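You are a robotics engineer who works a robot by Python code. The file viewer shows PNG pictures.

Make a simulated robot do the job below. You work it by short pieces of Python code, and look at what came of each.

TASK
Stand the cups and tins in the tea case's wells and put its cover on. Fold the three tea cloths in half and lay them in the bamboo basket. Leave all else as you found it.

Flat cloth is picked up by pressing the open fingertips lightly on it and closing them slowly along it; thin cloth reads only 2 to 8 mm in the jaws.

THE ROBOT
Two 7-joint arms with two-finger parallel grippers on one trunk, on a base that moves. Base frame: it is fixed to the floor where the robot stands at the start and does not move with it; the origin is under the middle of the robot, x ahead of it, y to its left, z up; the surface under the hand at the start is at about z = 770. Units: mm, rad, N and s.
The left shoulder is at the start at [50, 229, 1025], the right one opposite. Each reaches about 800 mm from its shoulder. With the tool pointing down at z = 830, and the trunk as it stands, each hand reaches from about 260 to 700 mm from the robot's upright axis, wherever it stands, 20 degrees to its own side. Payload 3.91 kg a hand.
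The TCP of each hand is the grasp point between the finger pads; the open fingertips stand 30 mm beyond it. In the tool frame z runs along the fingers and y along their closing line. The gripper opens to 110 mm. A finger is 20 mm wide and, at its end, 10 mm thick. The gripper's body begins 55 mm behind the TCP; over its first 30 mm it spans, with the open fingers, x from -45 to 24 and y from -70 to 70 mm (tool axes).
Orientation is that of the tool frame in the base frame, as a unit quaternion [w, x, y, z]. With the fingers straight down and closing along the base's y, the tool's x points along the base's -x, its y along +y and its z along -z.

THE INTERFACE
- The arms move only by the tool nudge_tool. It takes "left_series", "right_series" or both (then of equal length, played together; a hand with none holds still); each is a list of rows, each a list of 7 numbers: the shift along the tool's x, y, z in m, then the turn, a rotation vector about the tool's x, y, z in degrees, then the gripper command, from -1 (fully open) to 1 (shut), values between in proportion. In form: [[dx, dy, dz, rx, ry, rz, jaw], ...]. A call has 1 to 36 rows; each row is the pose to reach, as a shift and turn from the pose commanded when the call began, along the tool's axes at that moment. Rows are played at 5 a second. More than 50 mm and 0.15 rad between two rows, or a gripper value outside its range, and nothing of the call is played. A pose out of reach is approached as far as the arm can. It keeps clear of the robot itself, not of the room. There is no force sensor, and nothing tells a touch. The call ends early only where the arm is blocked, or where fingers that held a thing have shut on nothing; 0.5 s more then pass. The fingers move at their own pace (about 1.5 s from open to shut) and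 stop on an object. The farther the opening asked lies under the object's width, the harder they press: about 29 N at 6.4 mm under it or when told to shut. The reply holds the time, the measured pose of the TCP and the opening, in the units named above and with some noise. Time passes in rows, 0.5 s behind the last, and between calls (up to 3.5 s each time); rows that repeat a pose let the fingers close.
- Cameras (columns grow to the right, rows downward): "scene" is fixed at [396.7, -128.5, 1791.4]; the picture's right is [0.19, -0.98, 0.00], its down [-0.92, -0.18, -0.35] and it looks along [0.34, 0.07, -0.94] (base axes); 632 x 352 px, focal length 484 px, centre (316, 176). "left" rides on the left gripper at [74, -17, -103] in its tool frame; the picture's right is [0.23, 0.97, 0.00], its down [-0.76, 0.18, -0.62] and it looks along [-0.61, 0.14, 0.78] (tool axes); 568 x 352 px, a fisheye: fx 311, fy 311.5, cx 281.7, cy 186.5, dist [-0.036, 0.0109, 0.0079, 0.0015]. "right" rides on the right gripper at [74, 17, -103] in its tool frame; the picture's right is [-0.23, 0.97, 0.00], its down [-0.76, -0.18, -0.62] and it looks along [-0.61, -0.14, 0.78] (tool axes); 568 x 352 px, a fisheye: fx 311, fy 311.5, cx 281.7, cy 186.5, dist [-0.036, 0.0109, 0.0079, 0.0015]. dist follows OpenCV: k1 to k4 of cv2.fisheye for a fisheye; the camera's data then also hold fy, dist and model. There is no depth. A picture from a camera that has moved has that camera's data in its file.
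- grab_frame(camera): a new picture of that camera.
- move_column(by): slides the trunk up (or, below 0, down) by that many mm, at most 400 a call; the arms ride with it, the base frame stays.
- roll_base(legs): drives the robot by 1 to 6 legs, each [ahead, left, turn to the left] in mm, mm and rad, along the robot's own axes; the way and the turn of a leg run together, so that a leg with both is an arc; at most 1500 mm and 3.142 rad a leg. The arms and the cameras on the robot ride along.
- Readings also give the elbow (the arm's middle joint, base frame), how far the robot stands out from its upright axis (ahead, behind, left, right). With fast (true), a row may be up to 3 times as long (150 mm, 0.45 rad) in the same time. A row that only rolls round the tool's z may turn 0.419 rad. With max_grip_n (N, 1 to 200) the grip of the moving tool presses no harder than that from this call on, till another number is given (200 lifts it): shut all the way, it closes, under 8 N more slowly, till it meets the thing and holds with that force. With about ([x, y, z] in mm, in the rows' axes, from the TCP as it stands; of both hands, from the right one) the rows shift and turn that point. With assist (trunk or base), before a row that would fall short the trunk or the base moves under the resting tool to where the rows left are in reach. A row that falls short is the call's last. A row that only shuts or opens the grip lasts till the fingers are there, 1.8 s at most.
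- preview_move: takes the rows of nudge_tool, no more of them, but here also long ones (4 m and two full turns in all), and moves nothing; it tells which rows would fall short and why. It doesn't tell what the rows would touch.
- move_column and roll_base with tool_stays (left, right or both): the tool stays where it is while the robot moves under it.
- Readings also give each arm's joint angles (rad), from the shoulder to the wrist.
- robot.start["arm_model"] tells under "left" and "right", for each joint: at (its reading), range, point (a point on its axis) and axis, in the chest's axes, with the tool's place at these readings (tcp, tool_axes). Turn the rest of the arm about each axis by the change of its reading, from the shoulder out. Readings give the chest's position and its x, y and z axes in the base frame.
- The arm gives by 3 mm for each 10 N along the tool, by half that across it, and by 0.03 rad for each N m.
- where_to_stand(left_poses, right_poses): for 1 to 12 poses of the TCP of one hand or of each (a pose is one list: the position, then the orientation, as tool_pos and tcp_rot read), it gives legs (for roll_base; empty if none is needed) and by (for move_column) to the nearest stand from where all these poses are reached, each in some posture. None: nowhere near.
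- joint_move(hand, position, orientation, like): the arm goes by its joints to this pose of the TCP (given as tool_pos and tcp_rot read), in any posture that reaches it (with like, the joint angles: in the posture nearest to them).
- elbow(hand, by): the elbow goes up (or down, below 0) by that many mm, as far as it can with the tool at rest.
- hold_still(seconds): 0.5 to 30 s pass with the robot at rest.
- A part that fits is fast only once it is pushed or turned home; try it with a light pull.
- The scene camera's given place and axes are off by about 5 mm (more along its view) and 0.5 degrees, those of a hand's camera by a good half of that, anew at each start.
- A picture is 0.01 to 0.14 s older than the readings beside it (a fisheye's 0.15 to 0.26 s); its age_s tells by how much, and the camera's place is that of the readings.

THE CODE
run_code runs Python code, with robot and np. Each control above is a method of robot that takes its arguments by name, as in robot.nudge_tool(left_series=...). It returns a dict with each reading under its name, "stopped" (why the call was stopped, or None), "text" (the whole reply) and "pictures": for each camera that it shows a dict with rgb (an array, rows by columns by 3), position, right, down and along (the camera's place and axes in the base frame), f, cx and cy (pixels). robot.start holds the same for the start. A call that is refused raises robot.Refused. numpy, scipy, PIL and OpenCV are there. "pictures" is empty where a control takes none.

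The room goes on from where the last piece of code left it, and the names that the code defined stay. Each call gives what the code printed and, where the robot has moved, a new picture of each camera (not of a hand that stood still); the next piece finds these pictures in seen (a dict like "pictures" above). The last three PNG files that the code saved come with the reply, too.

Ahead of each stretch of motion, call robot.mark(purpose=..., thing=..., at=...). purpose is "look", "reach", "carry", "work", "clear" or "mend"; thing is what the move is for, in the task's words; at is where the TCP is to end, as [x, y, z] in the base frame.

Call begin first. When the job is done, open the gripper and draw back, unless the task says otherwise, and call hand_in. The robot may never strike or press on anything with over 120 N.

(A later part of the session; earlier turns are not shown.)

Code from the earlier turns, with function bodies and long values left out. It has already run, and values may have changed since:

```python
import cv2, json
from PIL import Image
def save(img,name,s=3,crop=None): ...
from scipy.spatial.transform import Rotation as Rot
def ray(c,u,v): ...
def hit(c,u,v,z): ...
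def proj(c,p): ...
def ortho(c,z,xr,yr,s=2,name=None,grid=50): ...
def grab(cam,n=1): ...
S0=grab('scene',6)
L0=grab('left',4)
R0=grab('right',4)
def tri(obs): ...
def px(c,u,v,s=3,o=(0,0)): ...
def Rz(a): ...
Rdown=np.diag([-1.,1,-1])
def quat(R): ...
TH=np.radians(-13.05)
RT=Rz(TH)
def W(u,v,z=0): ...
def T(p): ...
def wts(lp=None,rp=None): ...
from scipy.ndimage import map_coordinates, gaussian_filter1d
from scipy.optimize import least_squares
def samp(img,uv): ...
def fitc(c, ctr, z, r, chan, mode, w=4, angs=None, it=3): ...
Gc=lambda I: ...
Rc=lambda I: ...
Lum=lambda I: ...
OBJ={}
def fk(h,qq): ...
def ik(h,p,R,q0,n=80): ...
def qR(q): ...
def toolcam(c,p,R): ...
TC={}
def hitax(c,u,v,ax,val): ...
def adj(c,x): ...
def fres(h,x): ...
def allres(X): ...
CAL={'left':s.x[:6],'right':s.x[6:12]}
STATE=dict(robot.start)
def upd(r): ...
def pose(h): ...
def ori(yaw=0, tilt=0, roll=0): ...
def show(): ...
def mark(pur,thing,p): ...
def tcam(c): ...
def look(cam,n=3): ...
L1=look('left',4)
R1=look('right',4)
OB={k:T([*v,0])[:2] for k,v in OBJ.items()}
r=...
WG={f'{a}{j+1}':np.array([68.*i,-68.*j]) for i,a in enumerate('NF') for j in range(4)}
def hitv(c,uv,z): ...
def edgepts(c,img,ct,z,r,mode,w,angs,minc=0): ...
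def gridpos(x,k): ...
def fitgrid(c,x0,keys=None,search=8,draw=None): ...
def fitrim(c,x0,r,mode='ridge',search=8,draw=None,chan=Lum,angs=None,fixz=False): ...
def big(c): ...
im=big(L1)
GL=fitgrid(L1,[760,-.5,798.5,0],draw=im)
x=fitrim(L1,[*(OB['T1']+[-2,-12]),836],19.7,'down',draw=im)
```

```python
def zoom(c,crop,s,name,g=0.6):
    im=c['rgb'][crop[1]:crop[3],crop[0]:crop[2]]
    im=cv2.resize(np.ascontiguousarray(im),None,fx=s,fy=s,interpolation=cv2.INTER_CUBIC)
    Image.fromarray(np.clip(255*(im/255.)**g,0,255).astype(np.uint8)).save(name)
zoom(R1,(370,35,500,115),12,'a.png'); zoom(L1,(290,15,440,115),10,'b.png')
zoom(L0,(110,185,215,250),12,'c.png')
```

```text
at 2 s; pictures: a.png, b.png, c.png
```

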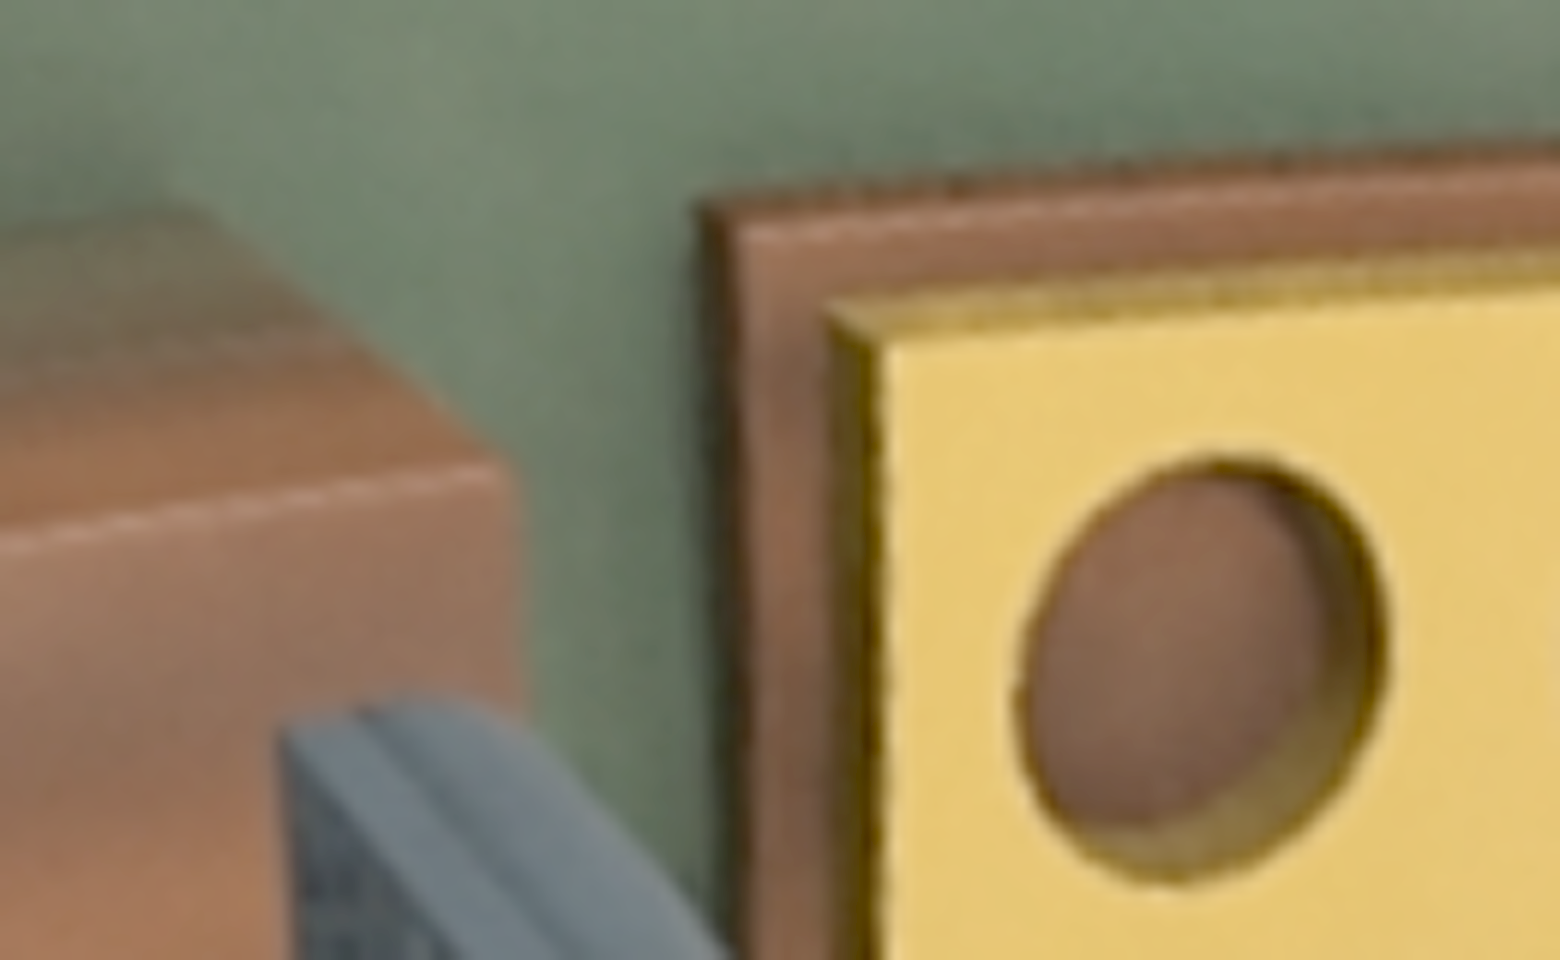

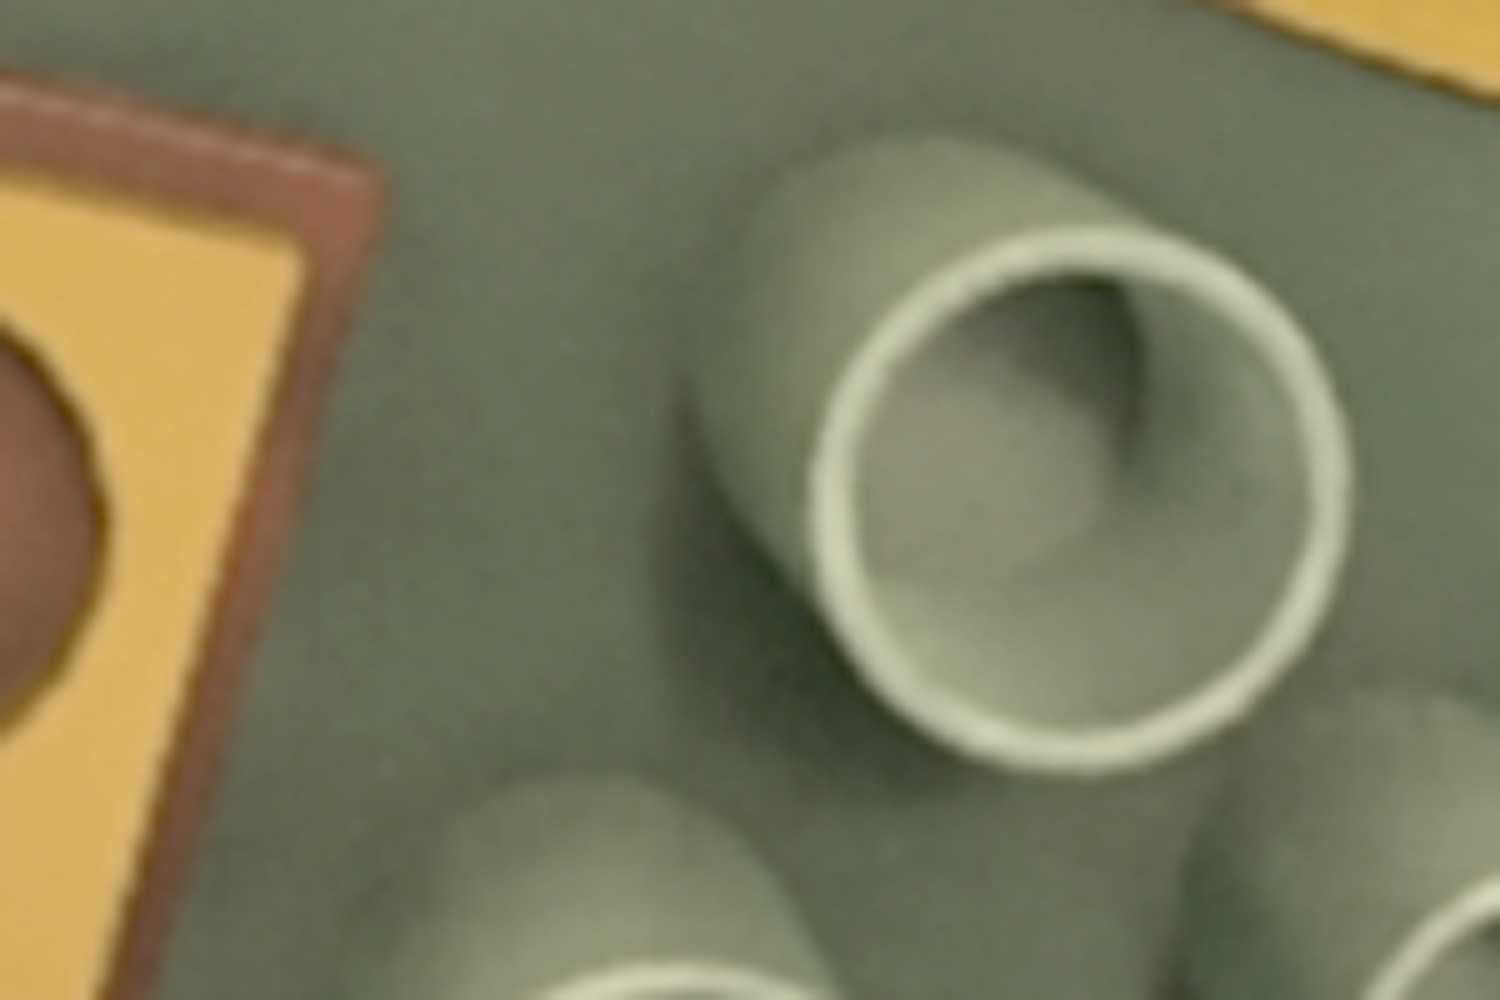

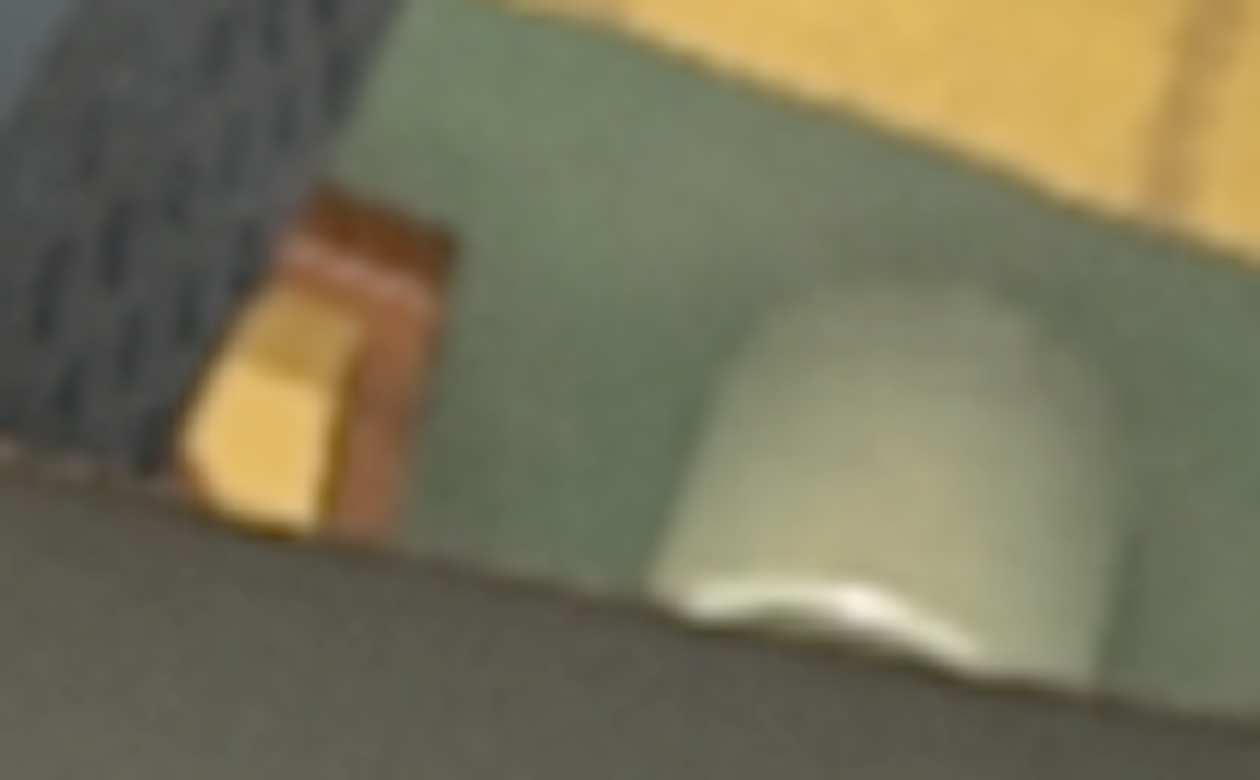

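```python
def zon(c,u,v,p):
    d=ray(c,u,v); o=c['position']; t=(p[:2]-o[:2])@d[:2]/(d[:2]@d[:2]); return o[2]+t*d[2]
Z=lambda u,v:px(R1,u,v,12,(370,35))
a=hit(*Z(882,345),801.5); z1=zon(*Z(826,302),a); b=hit(*Z(738,232),z1); z0=zon(*Z(697,200),b); print(a,z1,b,z0)
c=hit(*Z(195,200),z0); zc=zon(*Z(508,465),c); print('cover',c,zc, hit(*px(R1,309,446),zc))
hb=[hit(*px(R1,*p),zc) for p in ((692,541),(878,504))]; zh=zon(*px(R1,882,549),hb[1]); print(hb,zh,[hit(*px(R1,*p),zh) for p in ((682,592),(882,549),(893,595),(701,632))])
L0t=tcam(L0); Z=lambda u,v:px(L0t,u,v,12,(110,185))
a=hit(*Z(338,388),799); z1=zon(*Z(366,322),a); b=hit(*Z(442,305),z1); z0=zon(*Z(460,235),b); print(a,z1,b,z0)

JAW={'left':-1.,'right':-1.}
def jw(gap): return float(np.clip(1-gap/55.,-1,1))
def rows_for(h,poses):
    p0,R0_=pose(h); out=[]
    for p,R,j in poses:
        out.append([float(x) for x in np.r_[R0_.T@(p-p0)/1000,np.degrees(Rot.from_matrix(R0_.T@R).as_rotvec()),j]])
    return out
def seg(a,pts,R=None,j=None,n=None,step=40,ease=True,rfr=(0,1),jfr=(0,1),rad=40):
    # a=(p,R,j) start; polyline pts with rounded corners; returns list of poses
    p0,Ra,ja=a; R=Ra if R is None else R; j=ja if j is None else j
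    V=[np.array(p0,float)]+[np.array(p,float) for p in pts]; C=[V[0]]
    for i in range(1,len(V)-1):
        d1=V[i]-V[i-1];d2=V[i+1]-V[i]; l1=np.linalg.norm(d1);l2=np.linalg.norm(d2)
        s=V[i]-d1/l1*min(rad,l1*.5); e=V[i]+d2/l2*min(rad,l2*.5)
        C+=[(1-t)**2*s+2*t*(1-t)*V[i]+t*t*e for t in np.linspace(0,1,12)]
    C.append(V[-1]); C=np.array(C); s=np.r_[0,np.cumsum(np.linalg.norm(np.diff(C,axis=0),axis=1)+1e-9)]
    rv=Rot.from_matrix(R@Ra.T).as_rotvec(); k=1.25 if ease else 1
    if n is None: n=int(np.ceil(max(s[-1]*k/step,np.linalg.norm(rv)*k/0.135/(rfr[1]-rfr[0]),1)))
    t=np.arange(1,n+1)/n
    if ease:
        e=.2; t=np.where(t<e,t*t/(2*e),np.where(t>1-e,1-e-(1-t)**2/(2*e),t-e/2))/(1-e)
    out=[]
    for x in t:
        p=np.array([np.interp(x*s[-1],s,C[:,i]) for i in range(3)])
        fr=np.clip((x-rfr[0])/(rfr[1]-rfr[0]),0,1); fj=np.clip((x-jfr[0])/(jfr[1]-jfr[0]),0,1)
        out.append((p,Rot.from_rotvec(rv*fr).as_matrix()@Ra,float(ja+(j-ja)*fj)))
    return out
def cur(h): return (*pose(h),JAW[h])
def play(left=None,right=None,preview=False,**kw):
    a={}
    if left and right:
        n=max(len(left),len(right)); left=left+[left[-1]]*(n-len(left)); right=right+[right[-1]]*(n-len(right))
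    if left: a['left_series']=rows_for('left',left)
    if right: a['right_series']=rows_for('right',right)
    if preview: t=robot.preview_move(**a)['text']; return t
    r=upd(robot.nudge_tool(**a,**kw))
    for h,s in (('left',left),('right',right)):
        if s:
            JAW[h]=s[-1][2]; p,R=pose(h)
            print(h,'rows',len(s),'at',p,'err',p-s[-1][0],'rot err %.2f'%np.degrees(np.linalg.norm(Rot.from_matrix(R@s[-1][1].T).as_rotvec())),'gap',STATE[h+'_finger_gap'],'elbow',T(STATE[h+'_elbow']))
    if r['stopped']: print('STOPPED',r['stopped'])
    return r
s=seg(cur('left'),[(859,107,900)],ori(-15,27),jw(62))
s2=seg(s[-1],[(859,107,840)]); s3=seg(s2[-1],[(859,107,915),(827,-205,915),(827,-205,855)],ori(-40,27))
print(len(s),len(s2),len(s3),play(s+s2+s3,preview=True))
```

```text
[ 727.8 -234.6  801.5] 790.5061773035877 [ 720.6 -242.7  790.5] 781.7432720422217
cover [ 715.6 -288.4  781.7] 850.0104490985681 [ 719.2 -567.3  850. ]
[array([ 785.1, -457. ,  850. ]), array([ 784.7, -399.2,  850. ])] 871.2453552269272 [array([ 786.9, -458.1,  871.2]), array([ 784.7, -398.8,  871.2]), array([ 801.9, -399.1,  871.2]), array([ 803.3, -457.8,  871.2])]
[727.7  34.7 799. ] 788.6664884991003 [720.2  42.6 788.7] 778.1908301965617
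5 2 14 every row is in reach
at 2 s; pictures: scene
```

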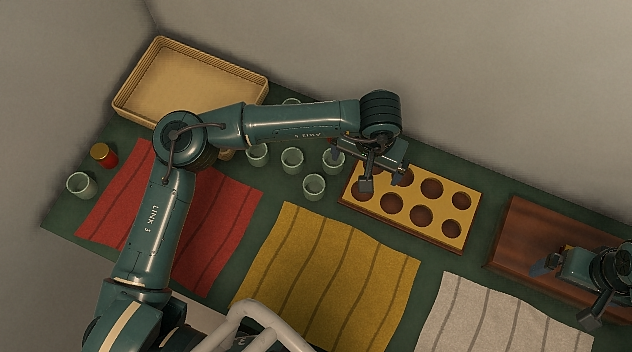

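```python
POS={k:OB[k]+[-2.8,-11.5] for k in ('C1','C2','C3','C4','C5','C6','T1','T2')}
GR=GL[0].copy()
Rg=ori(-20,15); p=np.r_[POS['C5'],868]
s=seg(cur('left'),[p+[0,0,40],p],Rg,jw(68))
s2=seg(s[-1],[p-[0,0,42]]); w=gridpos(GR,'F3'); s3=seg(s2[-1],[p+[0,0,35],[*w,903],[*w,860]],ori(-38,15))
print(play(s+s2+s3,preview=True))
mark('reach','cup',p); play(s)
c=look('left'); im=big(c)
print(fitrim(c,[*POS['C5'],820],22.5,draw=im),POS['C5'])
for k in ('C4','C3'): print(k,fitrim(c,[*POS[k],820],22.5,draw=im),POS[k])
print(fitgrid(c,GR,keys=['N1','N2','F1','F2'],draw=im))
Image.fromarray(im).save('a.png'); L2=c
```

```text
every row is in reach
left rows 5 at [721.5  97.7 868.2] err [ 0.1 -0.4  0.2] rot err 0.13 gap 68.0 elbow [ 573.   397.6 1050.1]
(array([719.7,  99.6, 821.6]), 72, 0.15883225278980717) [721.4  98.1]
C4 (array([794.6,  85.2, 820. ]), 72, 0.12223531270094767) [794.8  84.3]
C3 (array([758.8, 167.9, 818.9]), 64, 0.20893017700785066) [758.6 166.8]
(array([758. ,   0.5, 798.9,  -0.3]), 184, 0.21034626692299696)
at 3 s; pictures: scene, left, a.png
```

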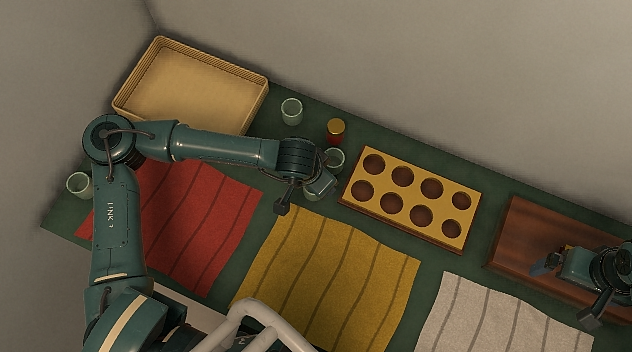

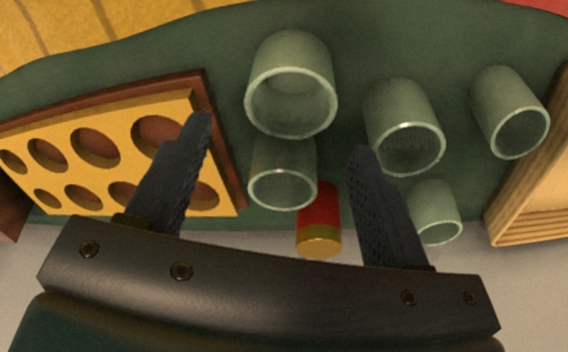

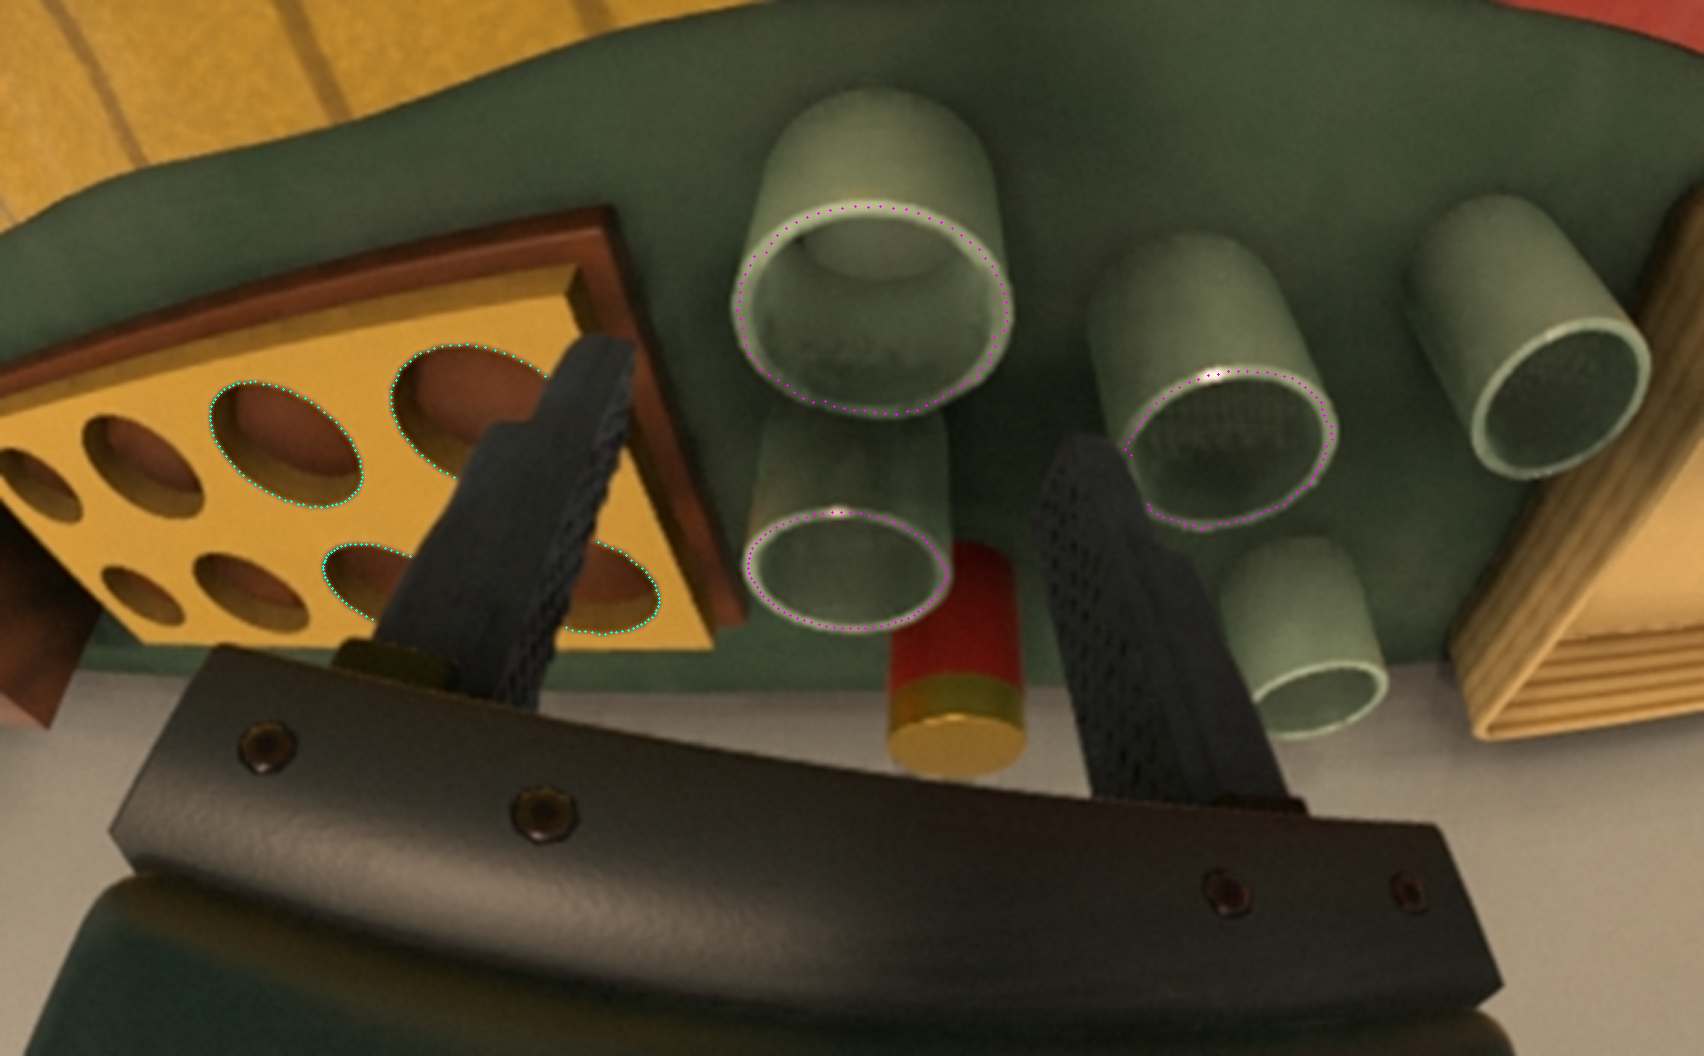

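```python
def fwd(R): 
    d=-R[:,0].copy(); d[2]=0; return d/np.linalg.norm(d)
def pick_carry(name,xy,ztop,tilt,wk,yaw2,zc=905,dz=8,hover=38,via=[],force=15):
    a=cur('left'); R=a[1]; back=(dz+30)/2*np.tan(np.radians(tilt))
    yaw=np.degrees(np.arctan2(-R[0,1],R[1,1])); R=ori(yaw,tilt)
    g=np.r_[xy,ztop+dz]-fwd(R)*back
    s=seg(a,[g+[0,0,18],g],R,n=3); s+=[(g,R,1.)]
    R2=ori(yaw2,tilt); w=np.r_[gridpos(GR,wk),g[2]+10+hover]-fwd(R2)*back
    s2=seg(s[-1],[[*g[:2],zc]]+via+[[*w[:2],zc],w],R2,rfr=(.15,.85),rad=30)
    t=play(s+s2,preview=True)
    if t!='every row is in reach': print(t); return None
    mark('reach',name,g); play(s,max_grip_n=force)
    G=dict(g=pose('left')[0],back=back,R=R2,hover=hover,wk=wk,dz=dz,tilt=tilt)
    if STATE['left_finger_gap']<25: print('no hold'); return None
    s2=seg((g,R,1.),[[*g[:2],zc]]+via+[[*w[:2],zc],w],R2,rfr=(.15,.85),rad=30)
    mark('carry',name,w); play(s2); return G
def check_held(G,r,mode,keys=None,search=6):
    c=look('left'); im=big(c); p,R=pose('left')
    x0=p+fwd(R)*G['back']-[0,0,G['dz']]
    rim=fitrim(c,x0,r,mode,search=4,draw=im); g=fitgrid(c,GR,keys=keys,search=search,draw=im)
    print('expected',x0,'rim',rim,'grid',g); w=gridpos(g[0],G['wk']); print('well',w,'shift',w-rim[0][:2], 'rim above insert',rim[0][2]-g[0][2])
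    Image.fromarray(im).save('a.png'); return c,rim[0],g[0]
G=pick_carry('cup',[720.3,99.3],820,15,'F3',-38)
if G: c,rim,gr=check_held(G,22.5,'ridge')
```

```text
left rows 4 at [716.1 102.1 828.3] err [0.6 1.1 0.3] rot err 0.19 gap 46.7 elbow [ 570.8  402.1 1029.8]
left rows 11 at [ 823.1 -134.1  875.6] err [-0.6 -0.8 -0.4] rot err 0.22 gap 46.4 elbow [ 610.9  140.7 1046. ]
expected [ 827.1 -137.2  867.6] rim (array([ 833.3, -141. ,  860.2]), 42, 0.17246093304165555) grid (array([758.2,   0.7, 798.4,   0.1]), 296, 0.15452801136818017)
well [ 826.5 -135.2] shift [-6.8  5.8] rim above insert 61.74982538841584
at 9 s; pictures: scene, left, a.png
```

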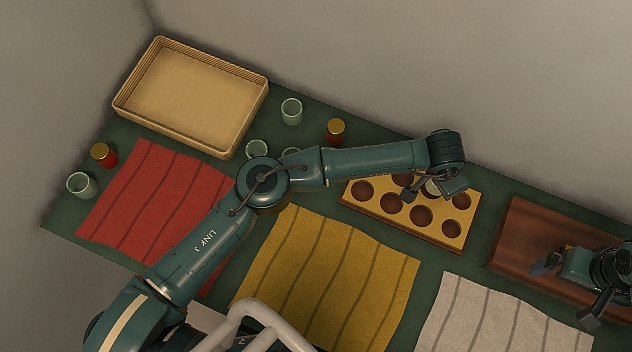

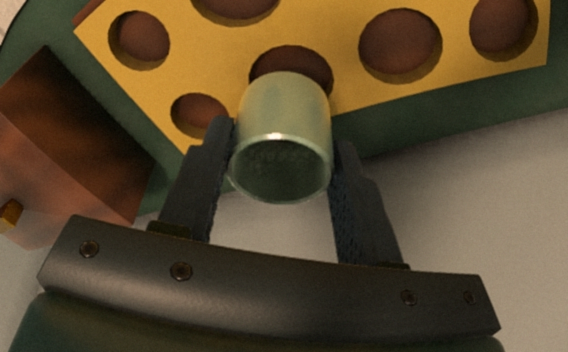

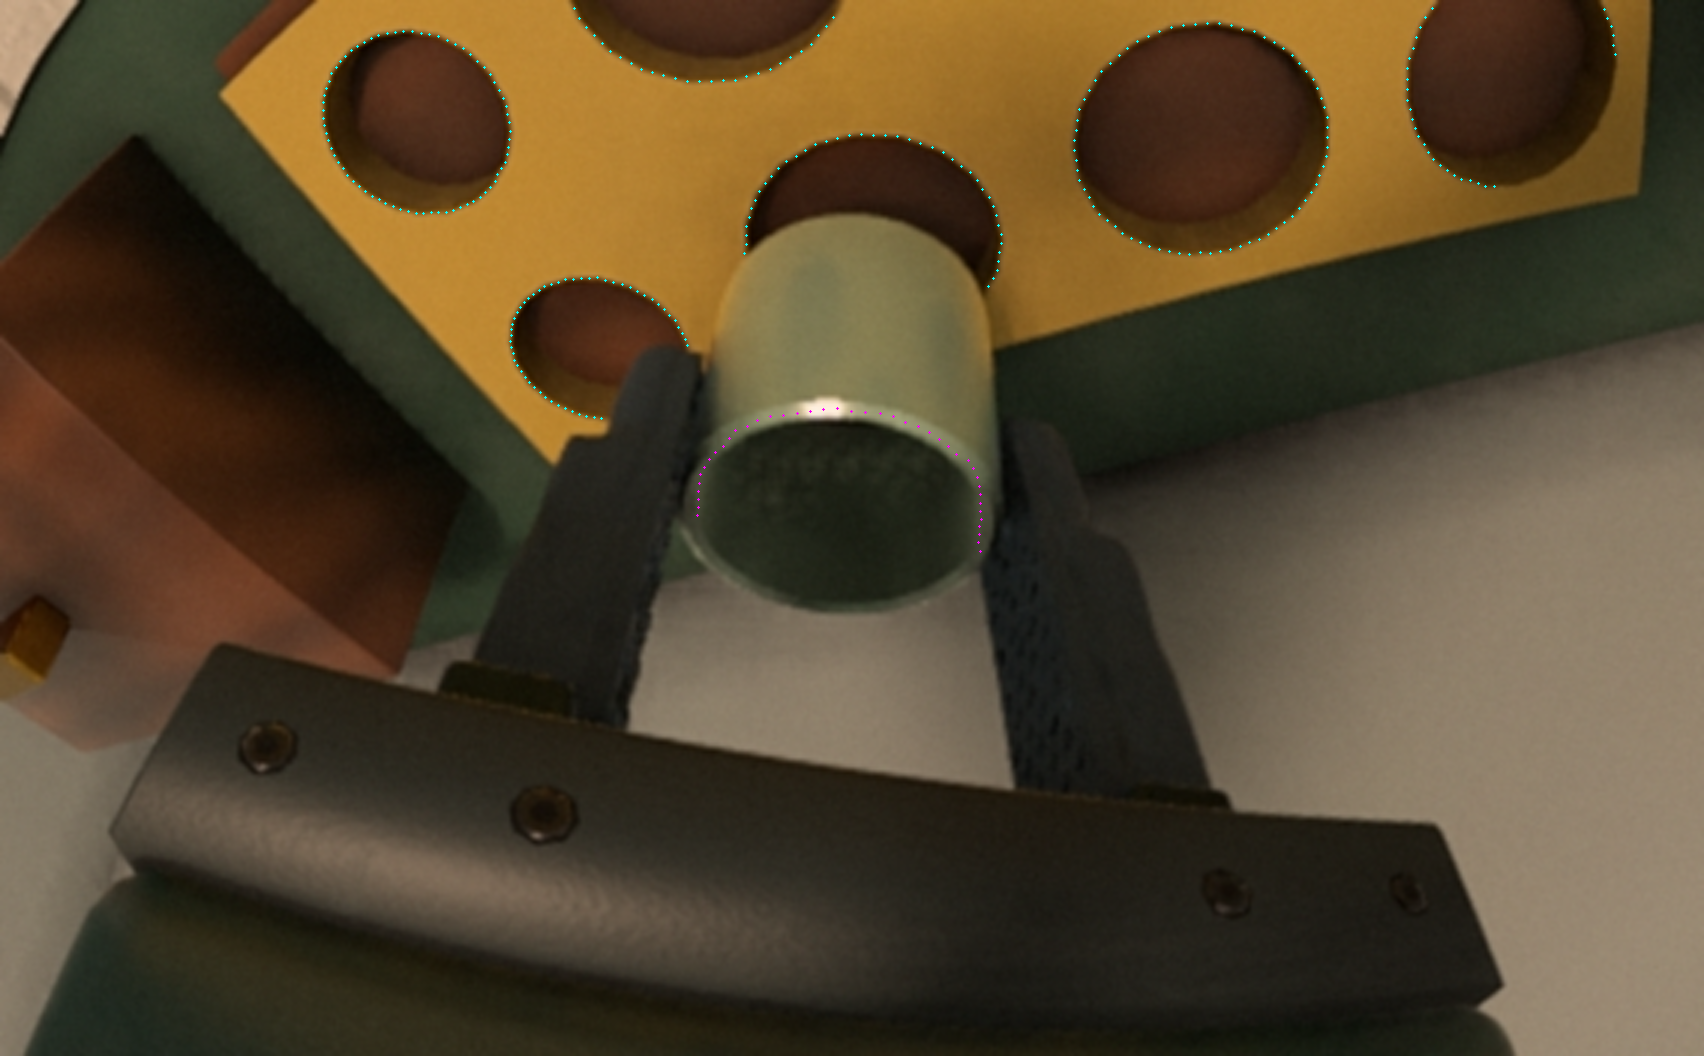

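```python
def circ(c,ct,z,r,im,col,s=3,o=(0,0),step=6):
    a=np.radians(np.arange(0,360,step)); uv=proj(c,np.c_[ct[0]+r*np.cos(a),ct[1]+r*np.sin(a),np.full(len(a),z)])
    for u in uv: cv2.circle(im,tuple(int(round(t)) for t in (u-o+.5)*s-.5),1,col,-1)
def zim(c,crop,s,g=.6):
    im=cv2.resize(np.ascontiguousarray(c['rgb'][crop[1]:crop[3],crop[0]:crop[2]]),None,fx=s,fy=s,interpolation=cv2.INTER_CUBIC)
    return np.clip(255*(im/255.)**g,0,255).astype(np.uint8)
p,R=pose('left'); x0=p+fwd(R)*G['back']-[0,0,G['dz']]
cr=(200,20,370,220); im=zim(c,cr,6)
for r_,z_ in ((23.7,x0[2]),(21,x0[2])): circ(c,x0,z_,r_,im,(255,0,255),6,cr[:2])
circ(c,x0,x0[2]-42,22,im,(0,255,255),6,cr[:2])
im2=zim(L2,(200,0,370,200),6); x1=np.array([719.7,99.6,821.6])
for r_,z_ in ((23.7,x1[2]),(21,x1[2])): circ(L2,x1,z_,r_,im2,(255,0,255),6,(200,0))
circ(L2,x1,x1[2]-42,22,im2,(0,255,255),6,(200,0))
Image.fromarray(np.hstack([im,im2])).save('a.png')
```

```text
at 9 s; pictures: none, as the robot has not moved
```

View /workdir/runs/start0/a.png

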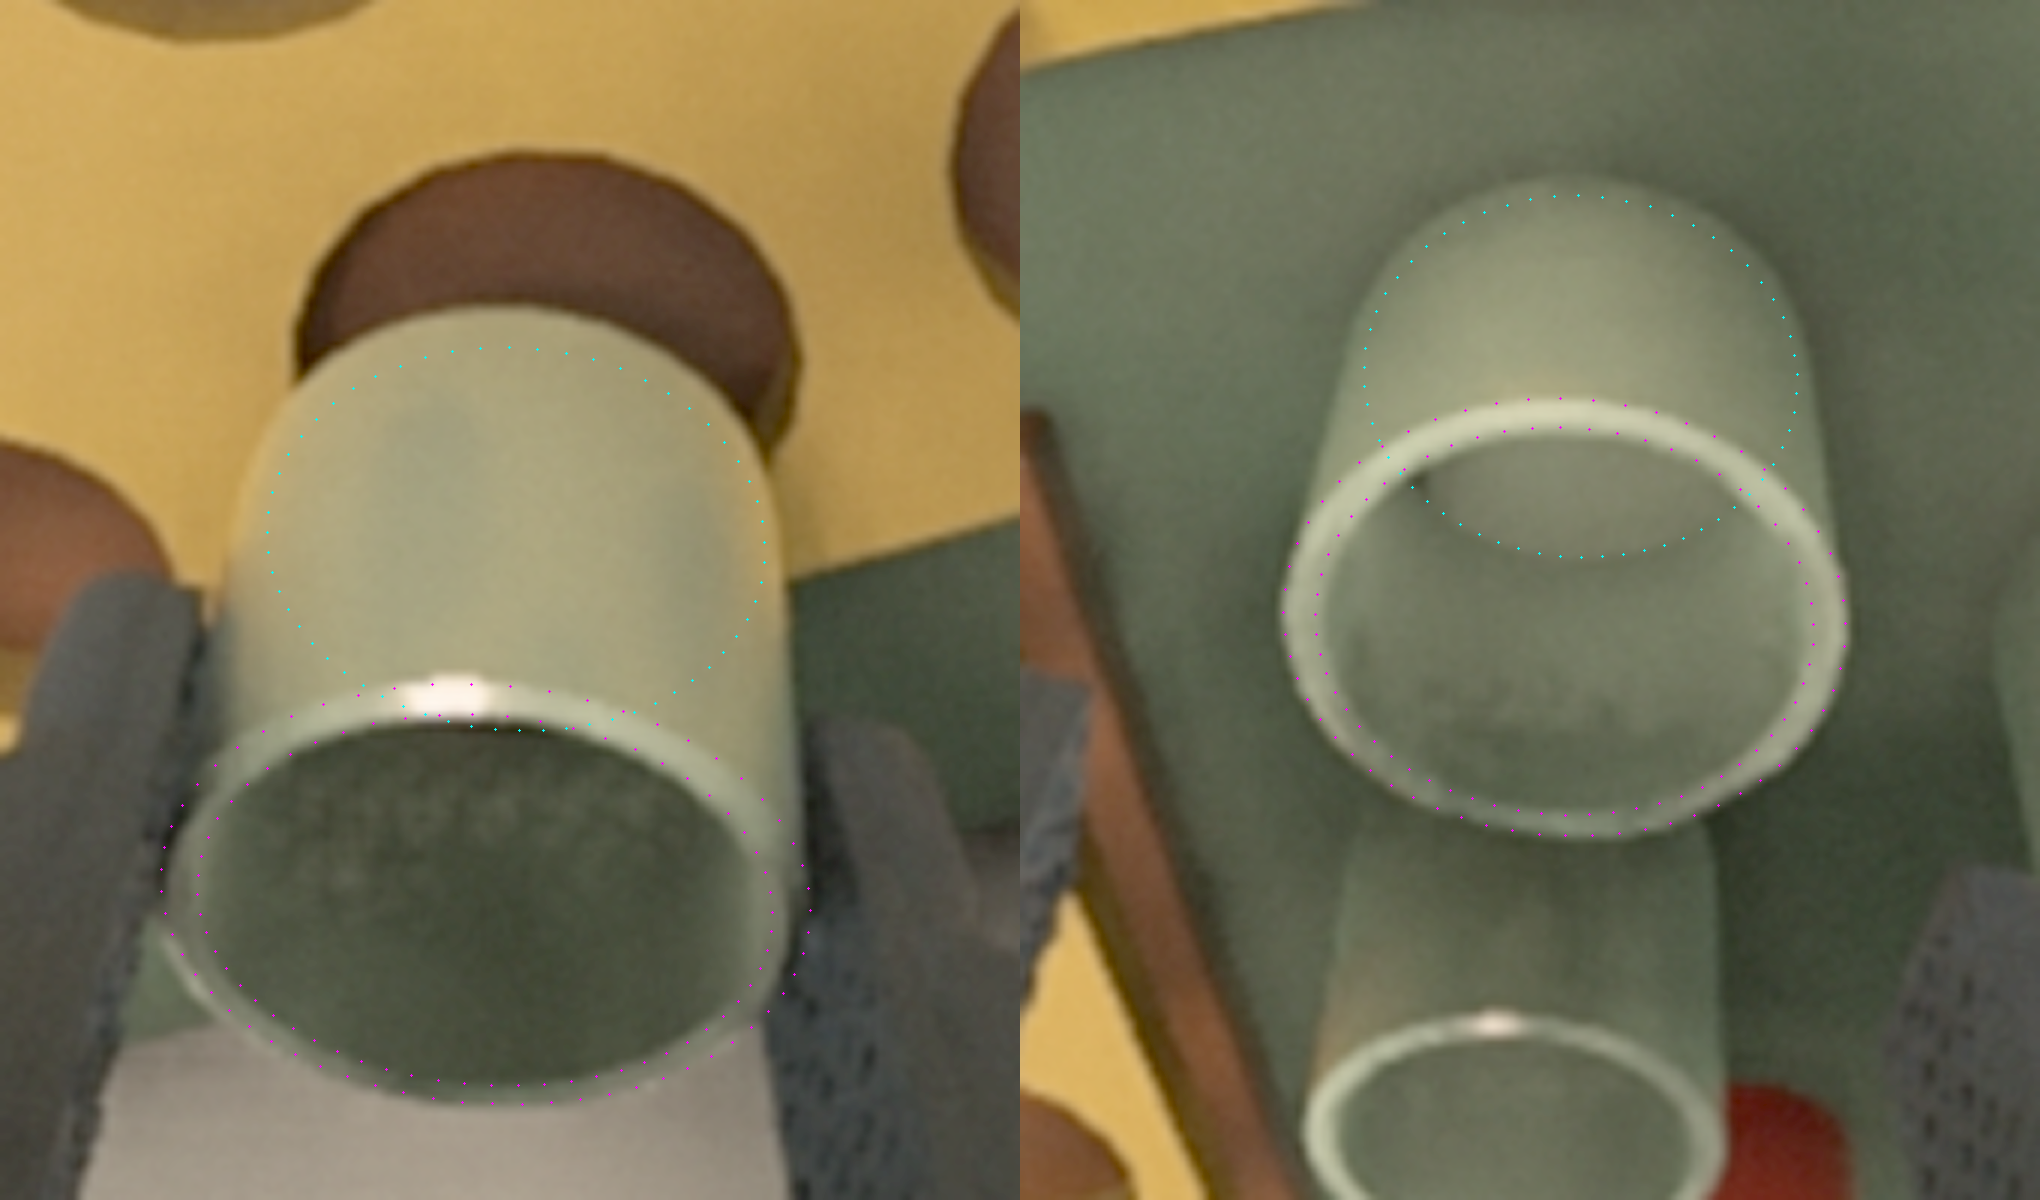

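```python
def lower(name,G,shift,dzg=0.):
    a=cur('left'); q=a[0].copy(); q[:2]+=shift; q[2]=G['g'][2]+10.3+dzg
    s=[(q+[0,0,26],G['R'],1.),(q+[0,0,14],G['R'],1.),(q+[0,0,6],G['R'],1.),(q,G['R'],1.)]
    mark('carry',name,q); play(s); return q
q=lower('cup',G,[-0.3,1.8],-0.5)
c=look('left'); im=big(c); print(fitgrid(c,GR,draw=im)); p,R=pose('left'); x0=p+fwd(R)*G['back']-[0,0,G['dz']]
circ(c,x0,x0[2],23.7,im,(255,0,255)); print(x0); Image.fromarray(im).save('b.png')
```

```text
left rows 4 at [ 823.2 -132.5  840.6] err [ 0.4 -0.2  2.5] rot err 0.14 gap 46.7 elbow [ 613.3  144.2 1028.1]
(array([757.8,   0.6, 797.3,   0.3]), 283, 0.23119648328378162)
[ 827.2 -135.7  832.6]
at 10 s; pictures: scene, left, b.png
```

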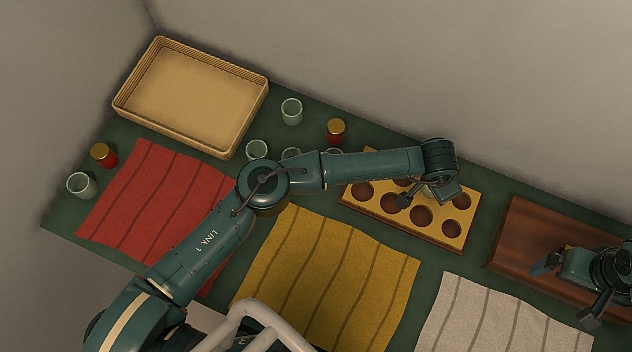

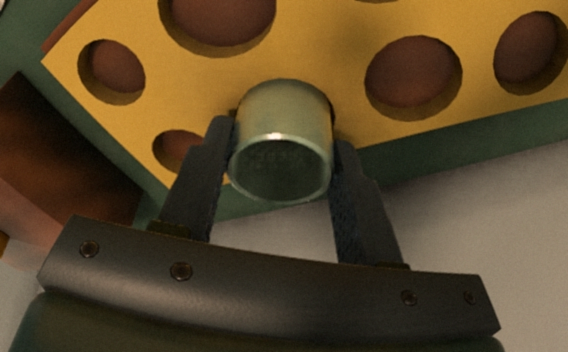

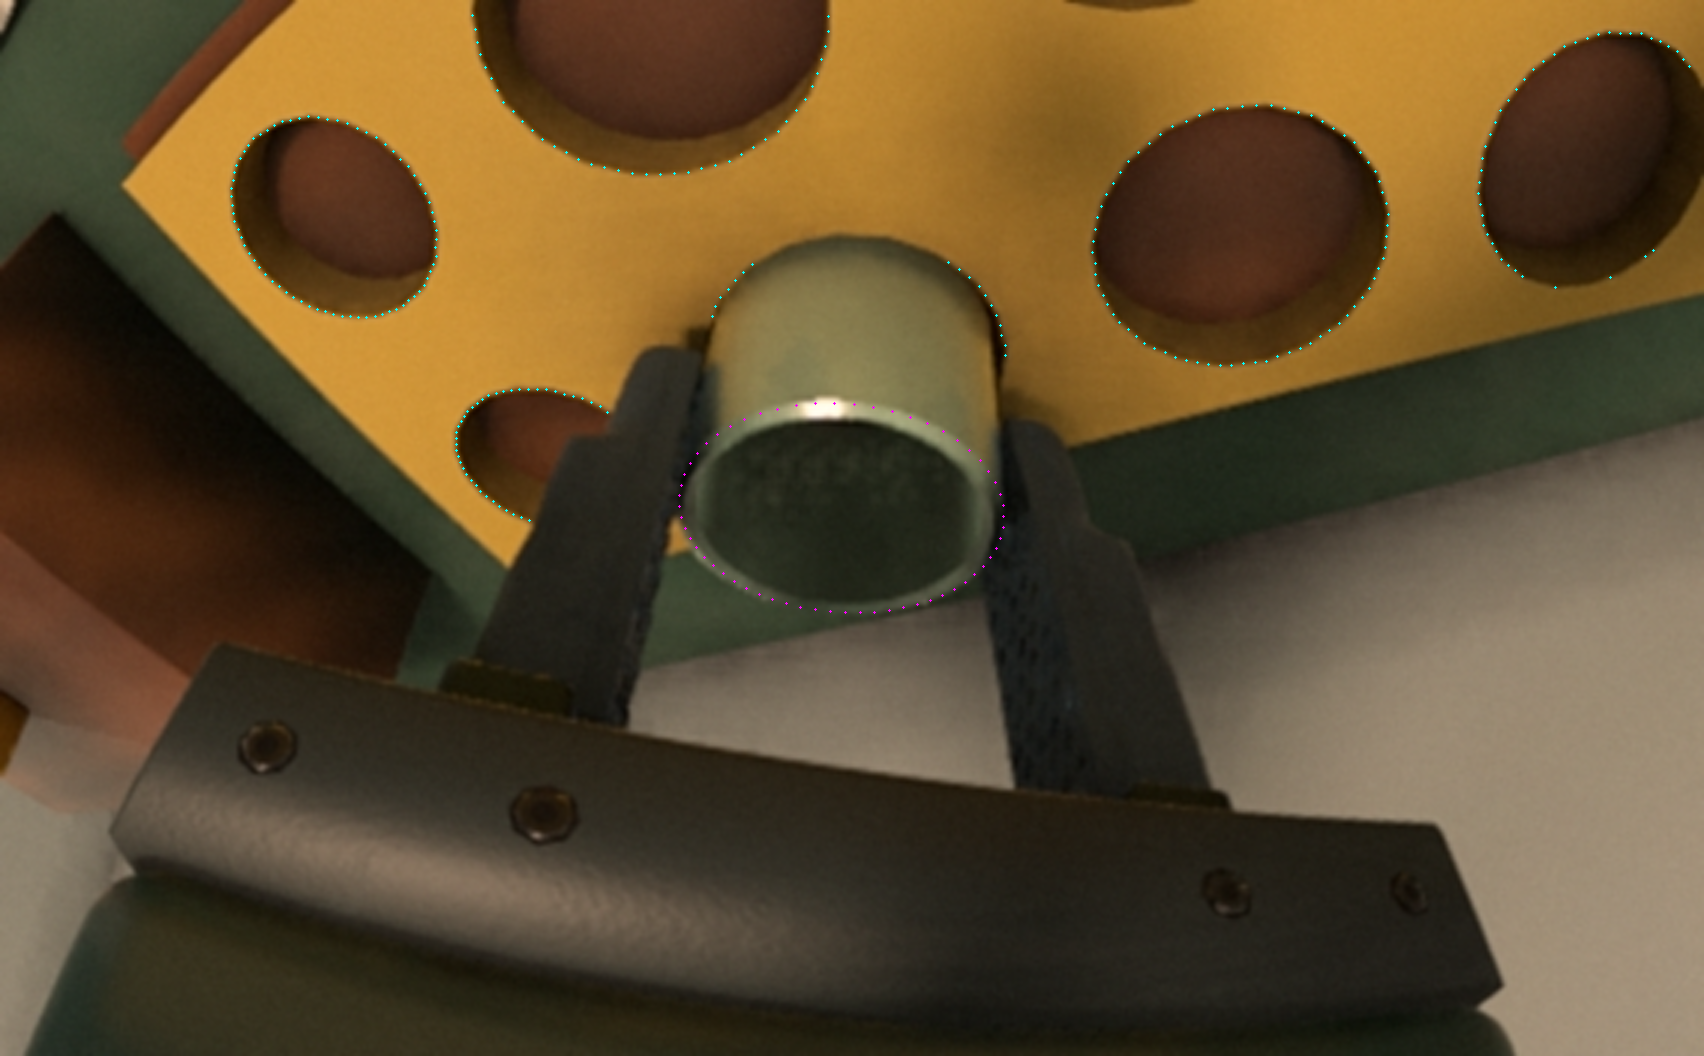

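```python
CMD={'left':None,'right':None}
def base_pose(h): return CMD[h] if CMD[h] is not None else pose(h)
def rows_for(h,poses):
    p0,R0_=base_pose(h); out=[]
    for p,R,j in poses:
        out.append([float(x) for x in np.r_[R0_.T@(p-p0)/1000,np.degrees(Rot.from_matrix(R0_.T@R).as_rotvec()),j]])
    return out
def cur(h): return (*base_pose(h),JAW[h])
_play=play
def play(left=None,right=None,preview=False,contact=False,**kw):
    r=_play(left,right,preview,**kw)
    if not preview:
        for h,s in (('left',left),('right',right)):
            if s: CMD[h]=(s[-1][0].copy(),s[-1][1].copy()) if (contact and not r['stopped']) else None
    return r
CMD['left']=(q.copy(),G['R'].copy())
def release_go(name,nxt,xy,ztop,yaw,tilt,gap,open1,zc=900,via=[],dzh=48):
    a=cur('left'); s=[(a[0],a[1],jw(open1))]; up=a[0].copy(); up[2]=a[0][2]+42
    s+=seg(s[-1],[up],n=2,ease=False)
    R=ori(yaw,tilt); p=np.r_[xy,ztop+dzh]-fwd(R)*19*np.tan(np.radians(tilt))
    s2=seg(s[-1],[[*up[:2],zc+8]]+via+[[*p[:2],max(zc,p[2]+14)],p],R,jw(gap),rad=30,rfr=(.05,.9))
    t=play(s+s2,preview=True)
    if t!='every row is in reach': print(t); return False
    mark('clear',name,up); play(s,contact=True); mark('reach',nxt,p); play(s2); return True
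if release_go('cup','tin',POS['T1'],833,-15,27,62,60):
    c=look('left'); im=big(c); print(fitrim(c,[*POS['T1'],833],19.7,'down',draw=im),POS['T1']); print(fitrim(c,[*POS['C1'],820],22.5,draw=im),POS['C1']); Image.fromarray(im).save('a.png'); L3=c
```

```text
left rows 3 at [ 823.2 -132.2  879.8] err [ 0.4  0.1 -0.3] rot err 0.17 gap 59.7 elbow [ 612.4  144.  1047.9]
left rows 9 at [851.8 110.7 880.9] err [ 0.1  0.5 -0.1] rot err 0.18 gap 62.3 elbow [ 587.9  373.4 1049. ]
(array([859.2, 110.7, 835.5]), 72, 0.2584776487682561) [861.1 107.7]
(array([868.9, 221.6, 820.3]), 72, 0.11023305849049336) [868.6 219.7]
at 13 s; pictures: scene, left, a.png
```

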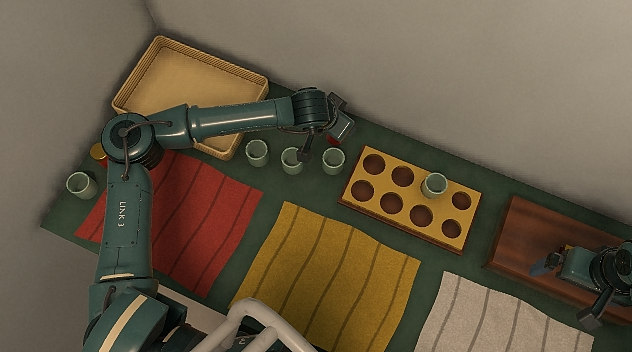

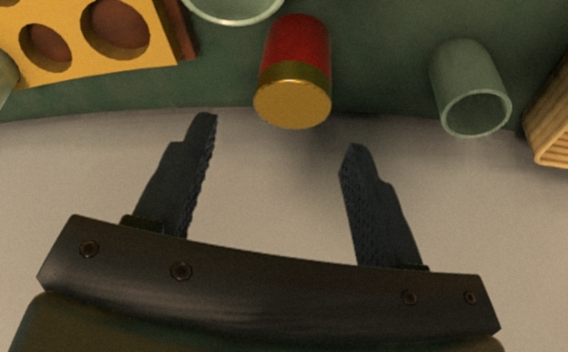

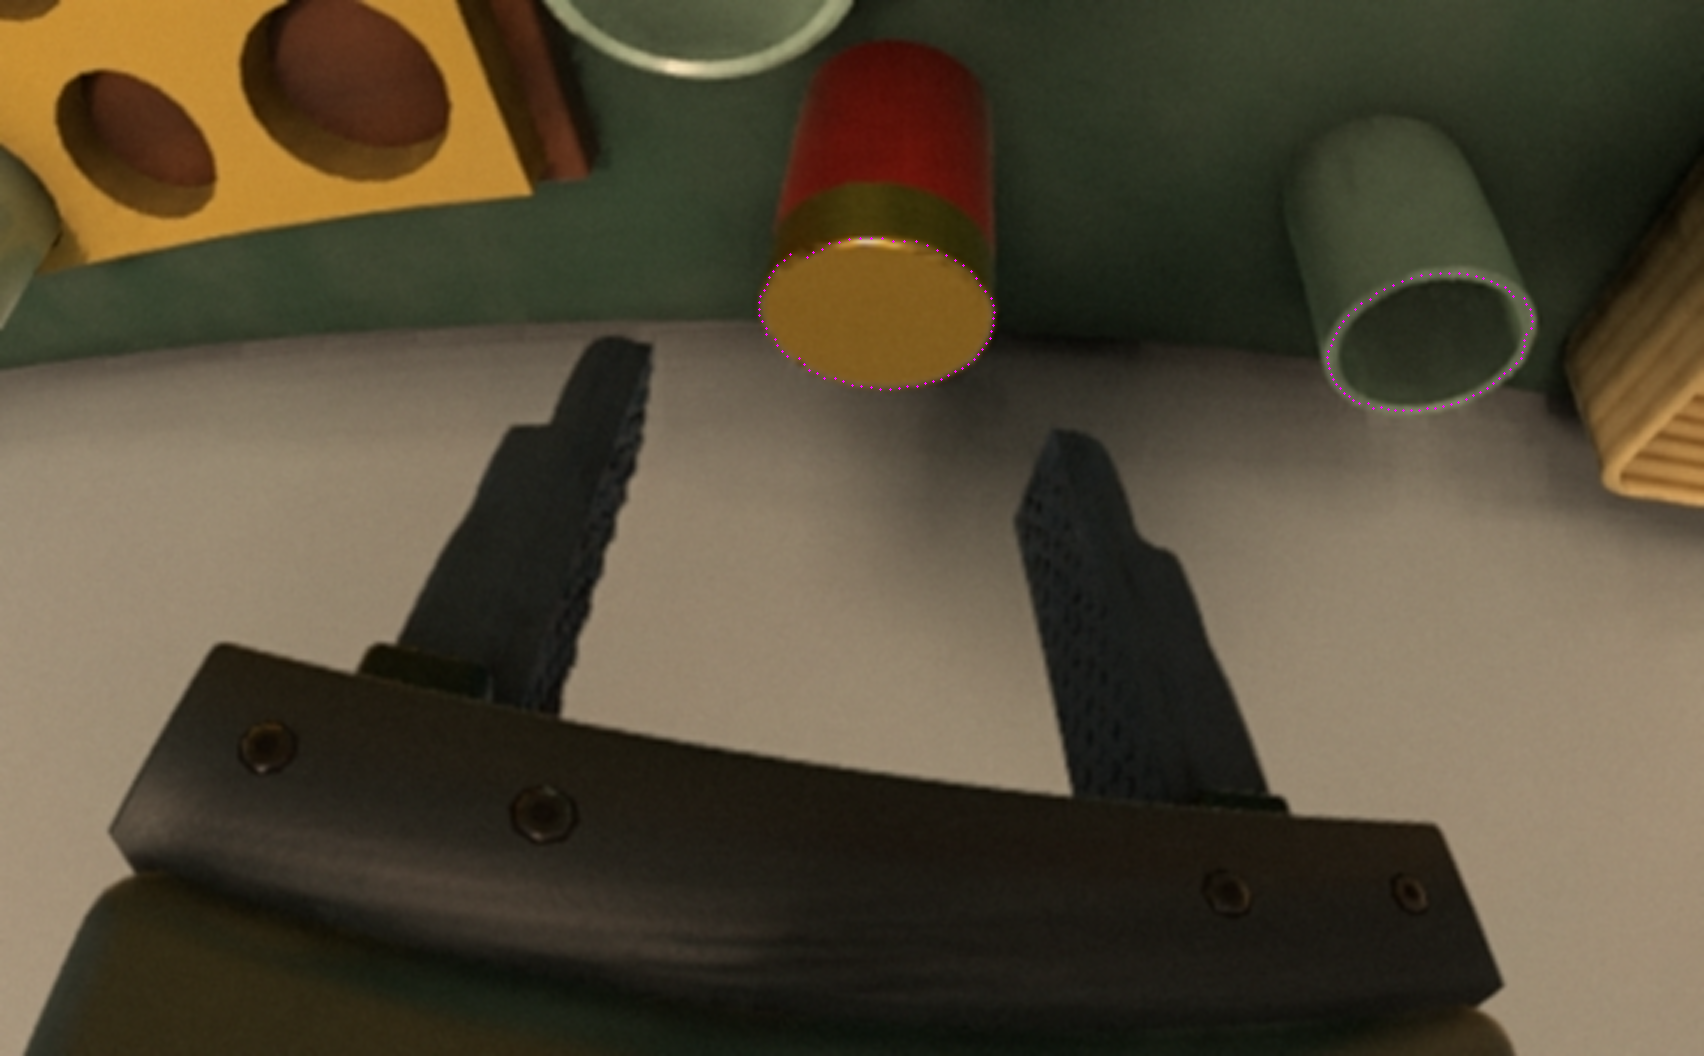

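```python
def check_held(G,r,H,keys=None,search=5):
    c=look('left'); im=big(c); p,R=pose('left')
    x0=p+fwd(R)*G['back']-[0,0,G['dz']]
    g=fitgrid(c,GR,keys=keys,search=search,draw=im); w=gridpos(g[0],G['wk'])
    print('held top',x0,'grid',g,'well',w,'shift',w-x0[:2])
    cr=(190,10,380,230); z=zim(c,cr,5)
    circ(c,x0,x0[2],r,z,(255,0,255),5,cr[:2]); circ(c,x0,x0[2]-H,r-.3,z,(0,255,255),5,cr[:2]); circ(c,w,g[0][2],21.1 if G['wk'][1]=='4' else 25.1,z,(255,255,255),5,cr[:2])
    Image.fromarray(z).save('held.png'); return c,x0,g[0],w-x0[:2]
G=pick_carry('tin',[859.5,110.6],835,27,'F4',-40,zc=917,dz=4,hover=40)
if G: c,x0,gr,sh=check_held(G,19.7,59,keys=['F4','N4','N3','N2'])
```

```text
left rows 4 at [851.2 113.3 838.7] err [ 0.1  0.5 -0.3] rot err 0.37 gap 39.1 elbow [ 587.3  376.2 1029. ]
left rows 13 at [ 822.8 -199.9  887.1] err [ 1.5 -1.1 -1.9] rot err 0.44 gap 38.8 elbow [ 601.3  111.7 1044. ]
held top [ 829.4 -205.4  883.1] grid (array([754. ,   0.5, 799.6,   1. ]), 45, 0.06270392277633974) well [ 825.6 -202.2] shift [-3.9  3.2]
at 19 s; pictures: scene, left, held.png
```

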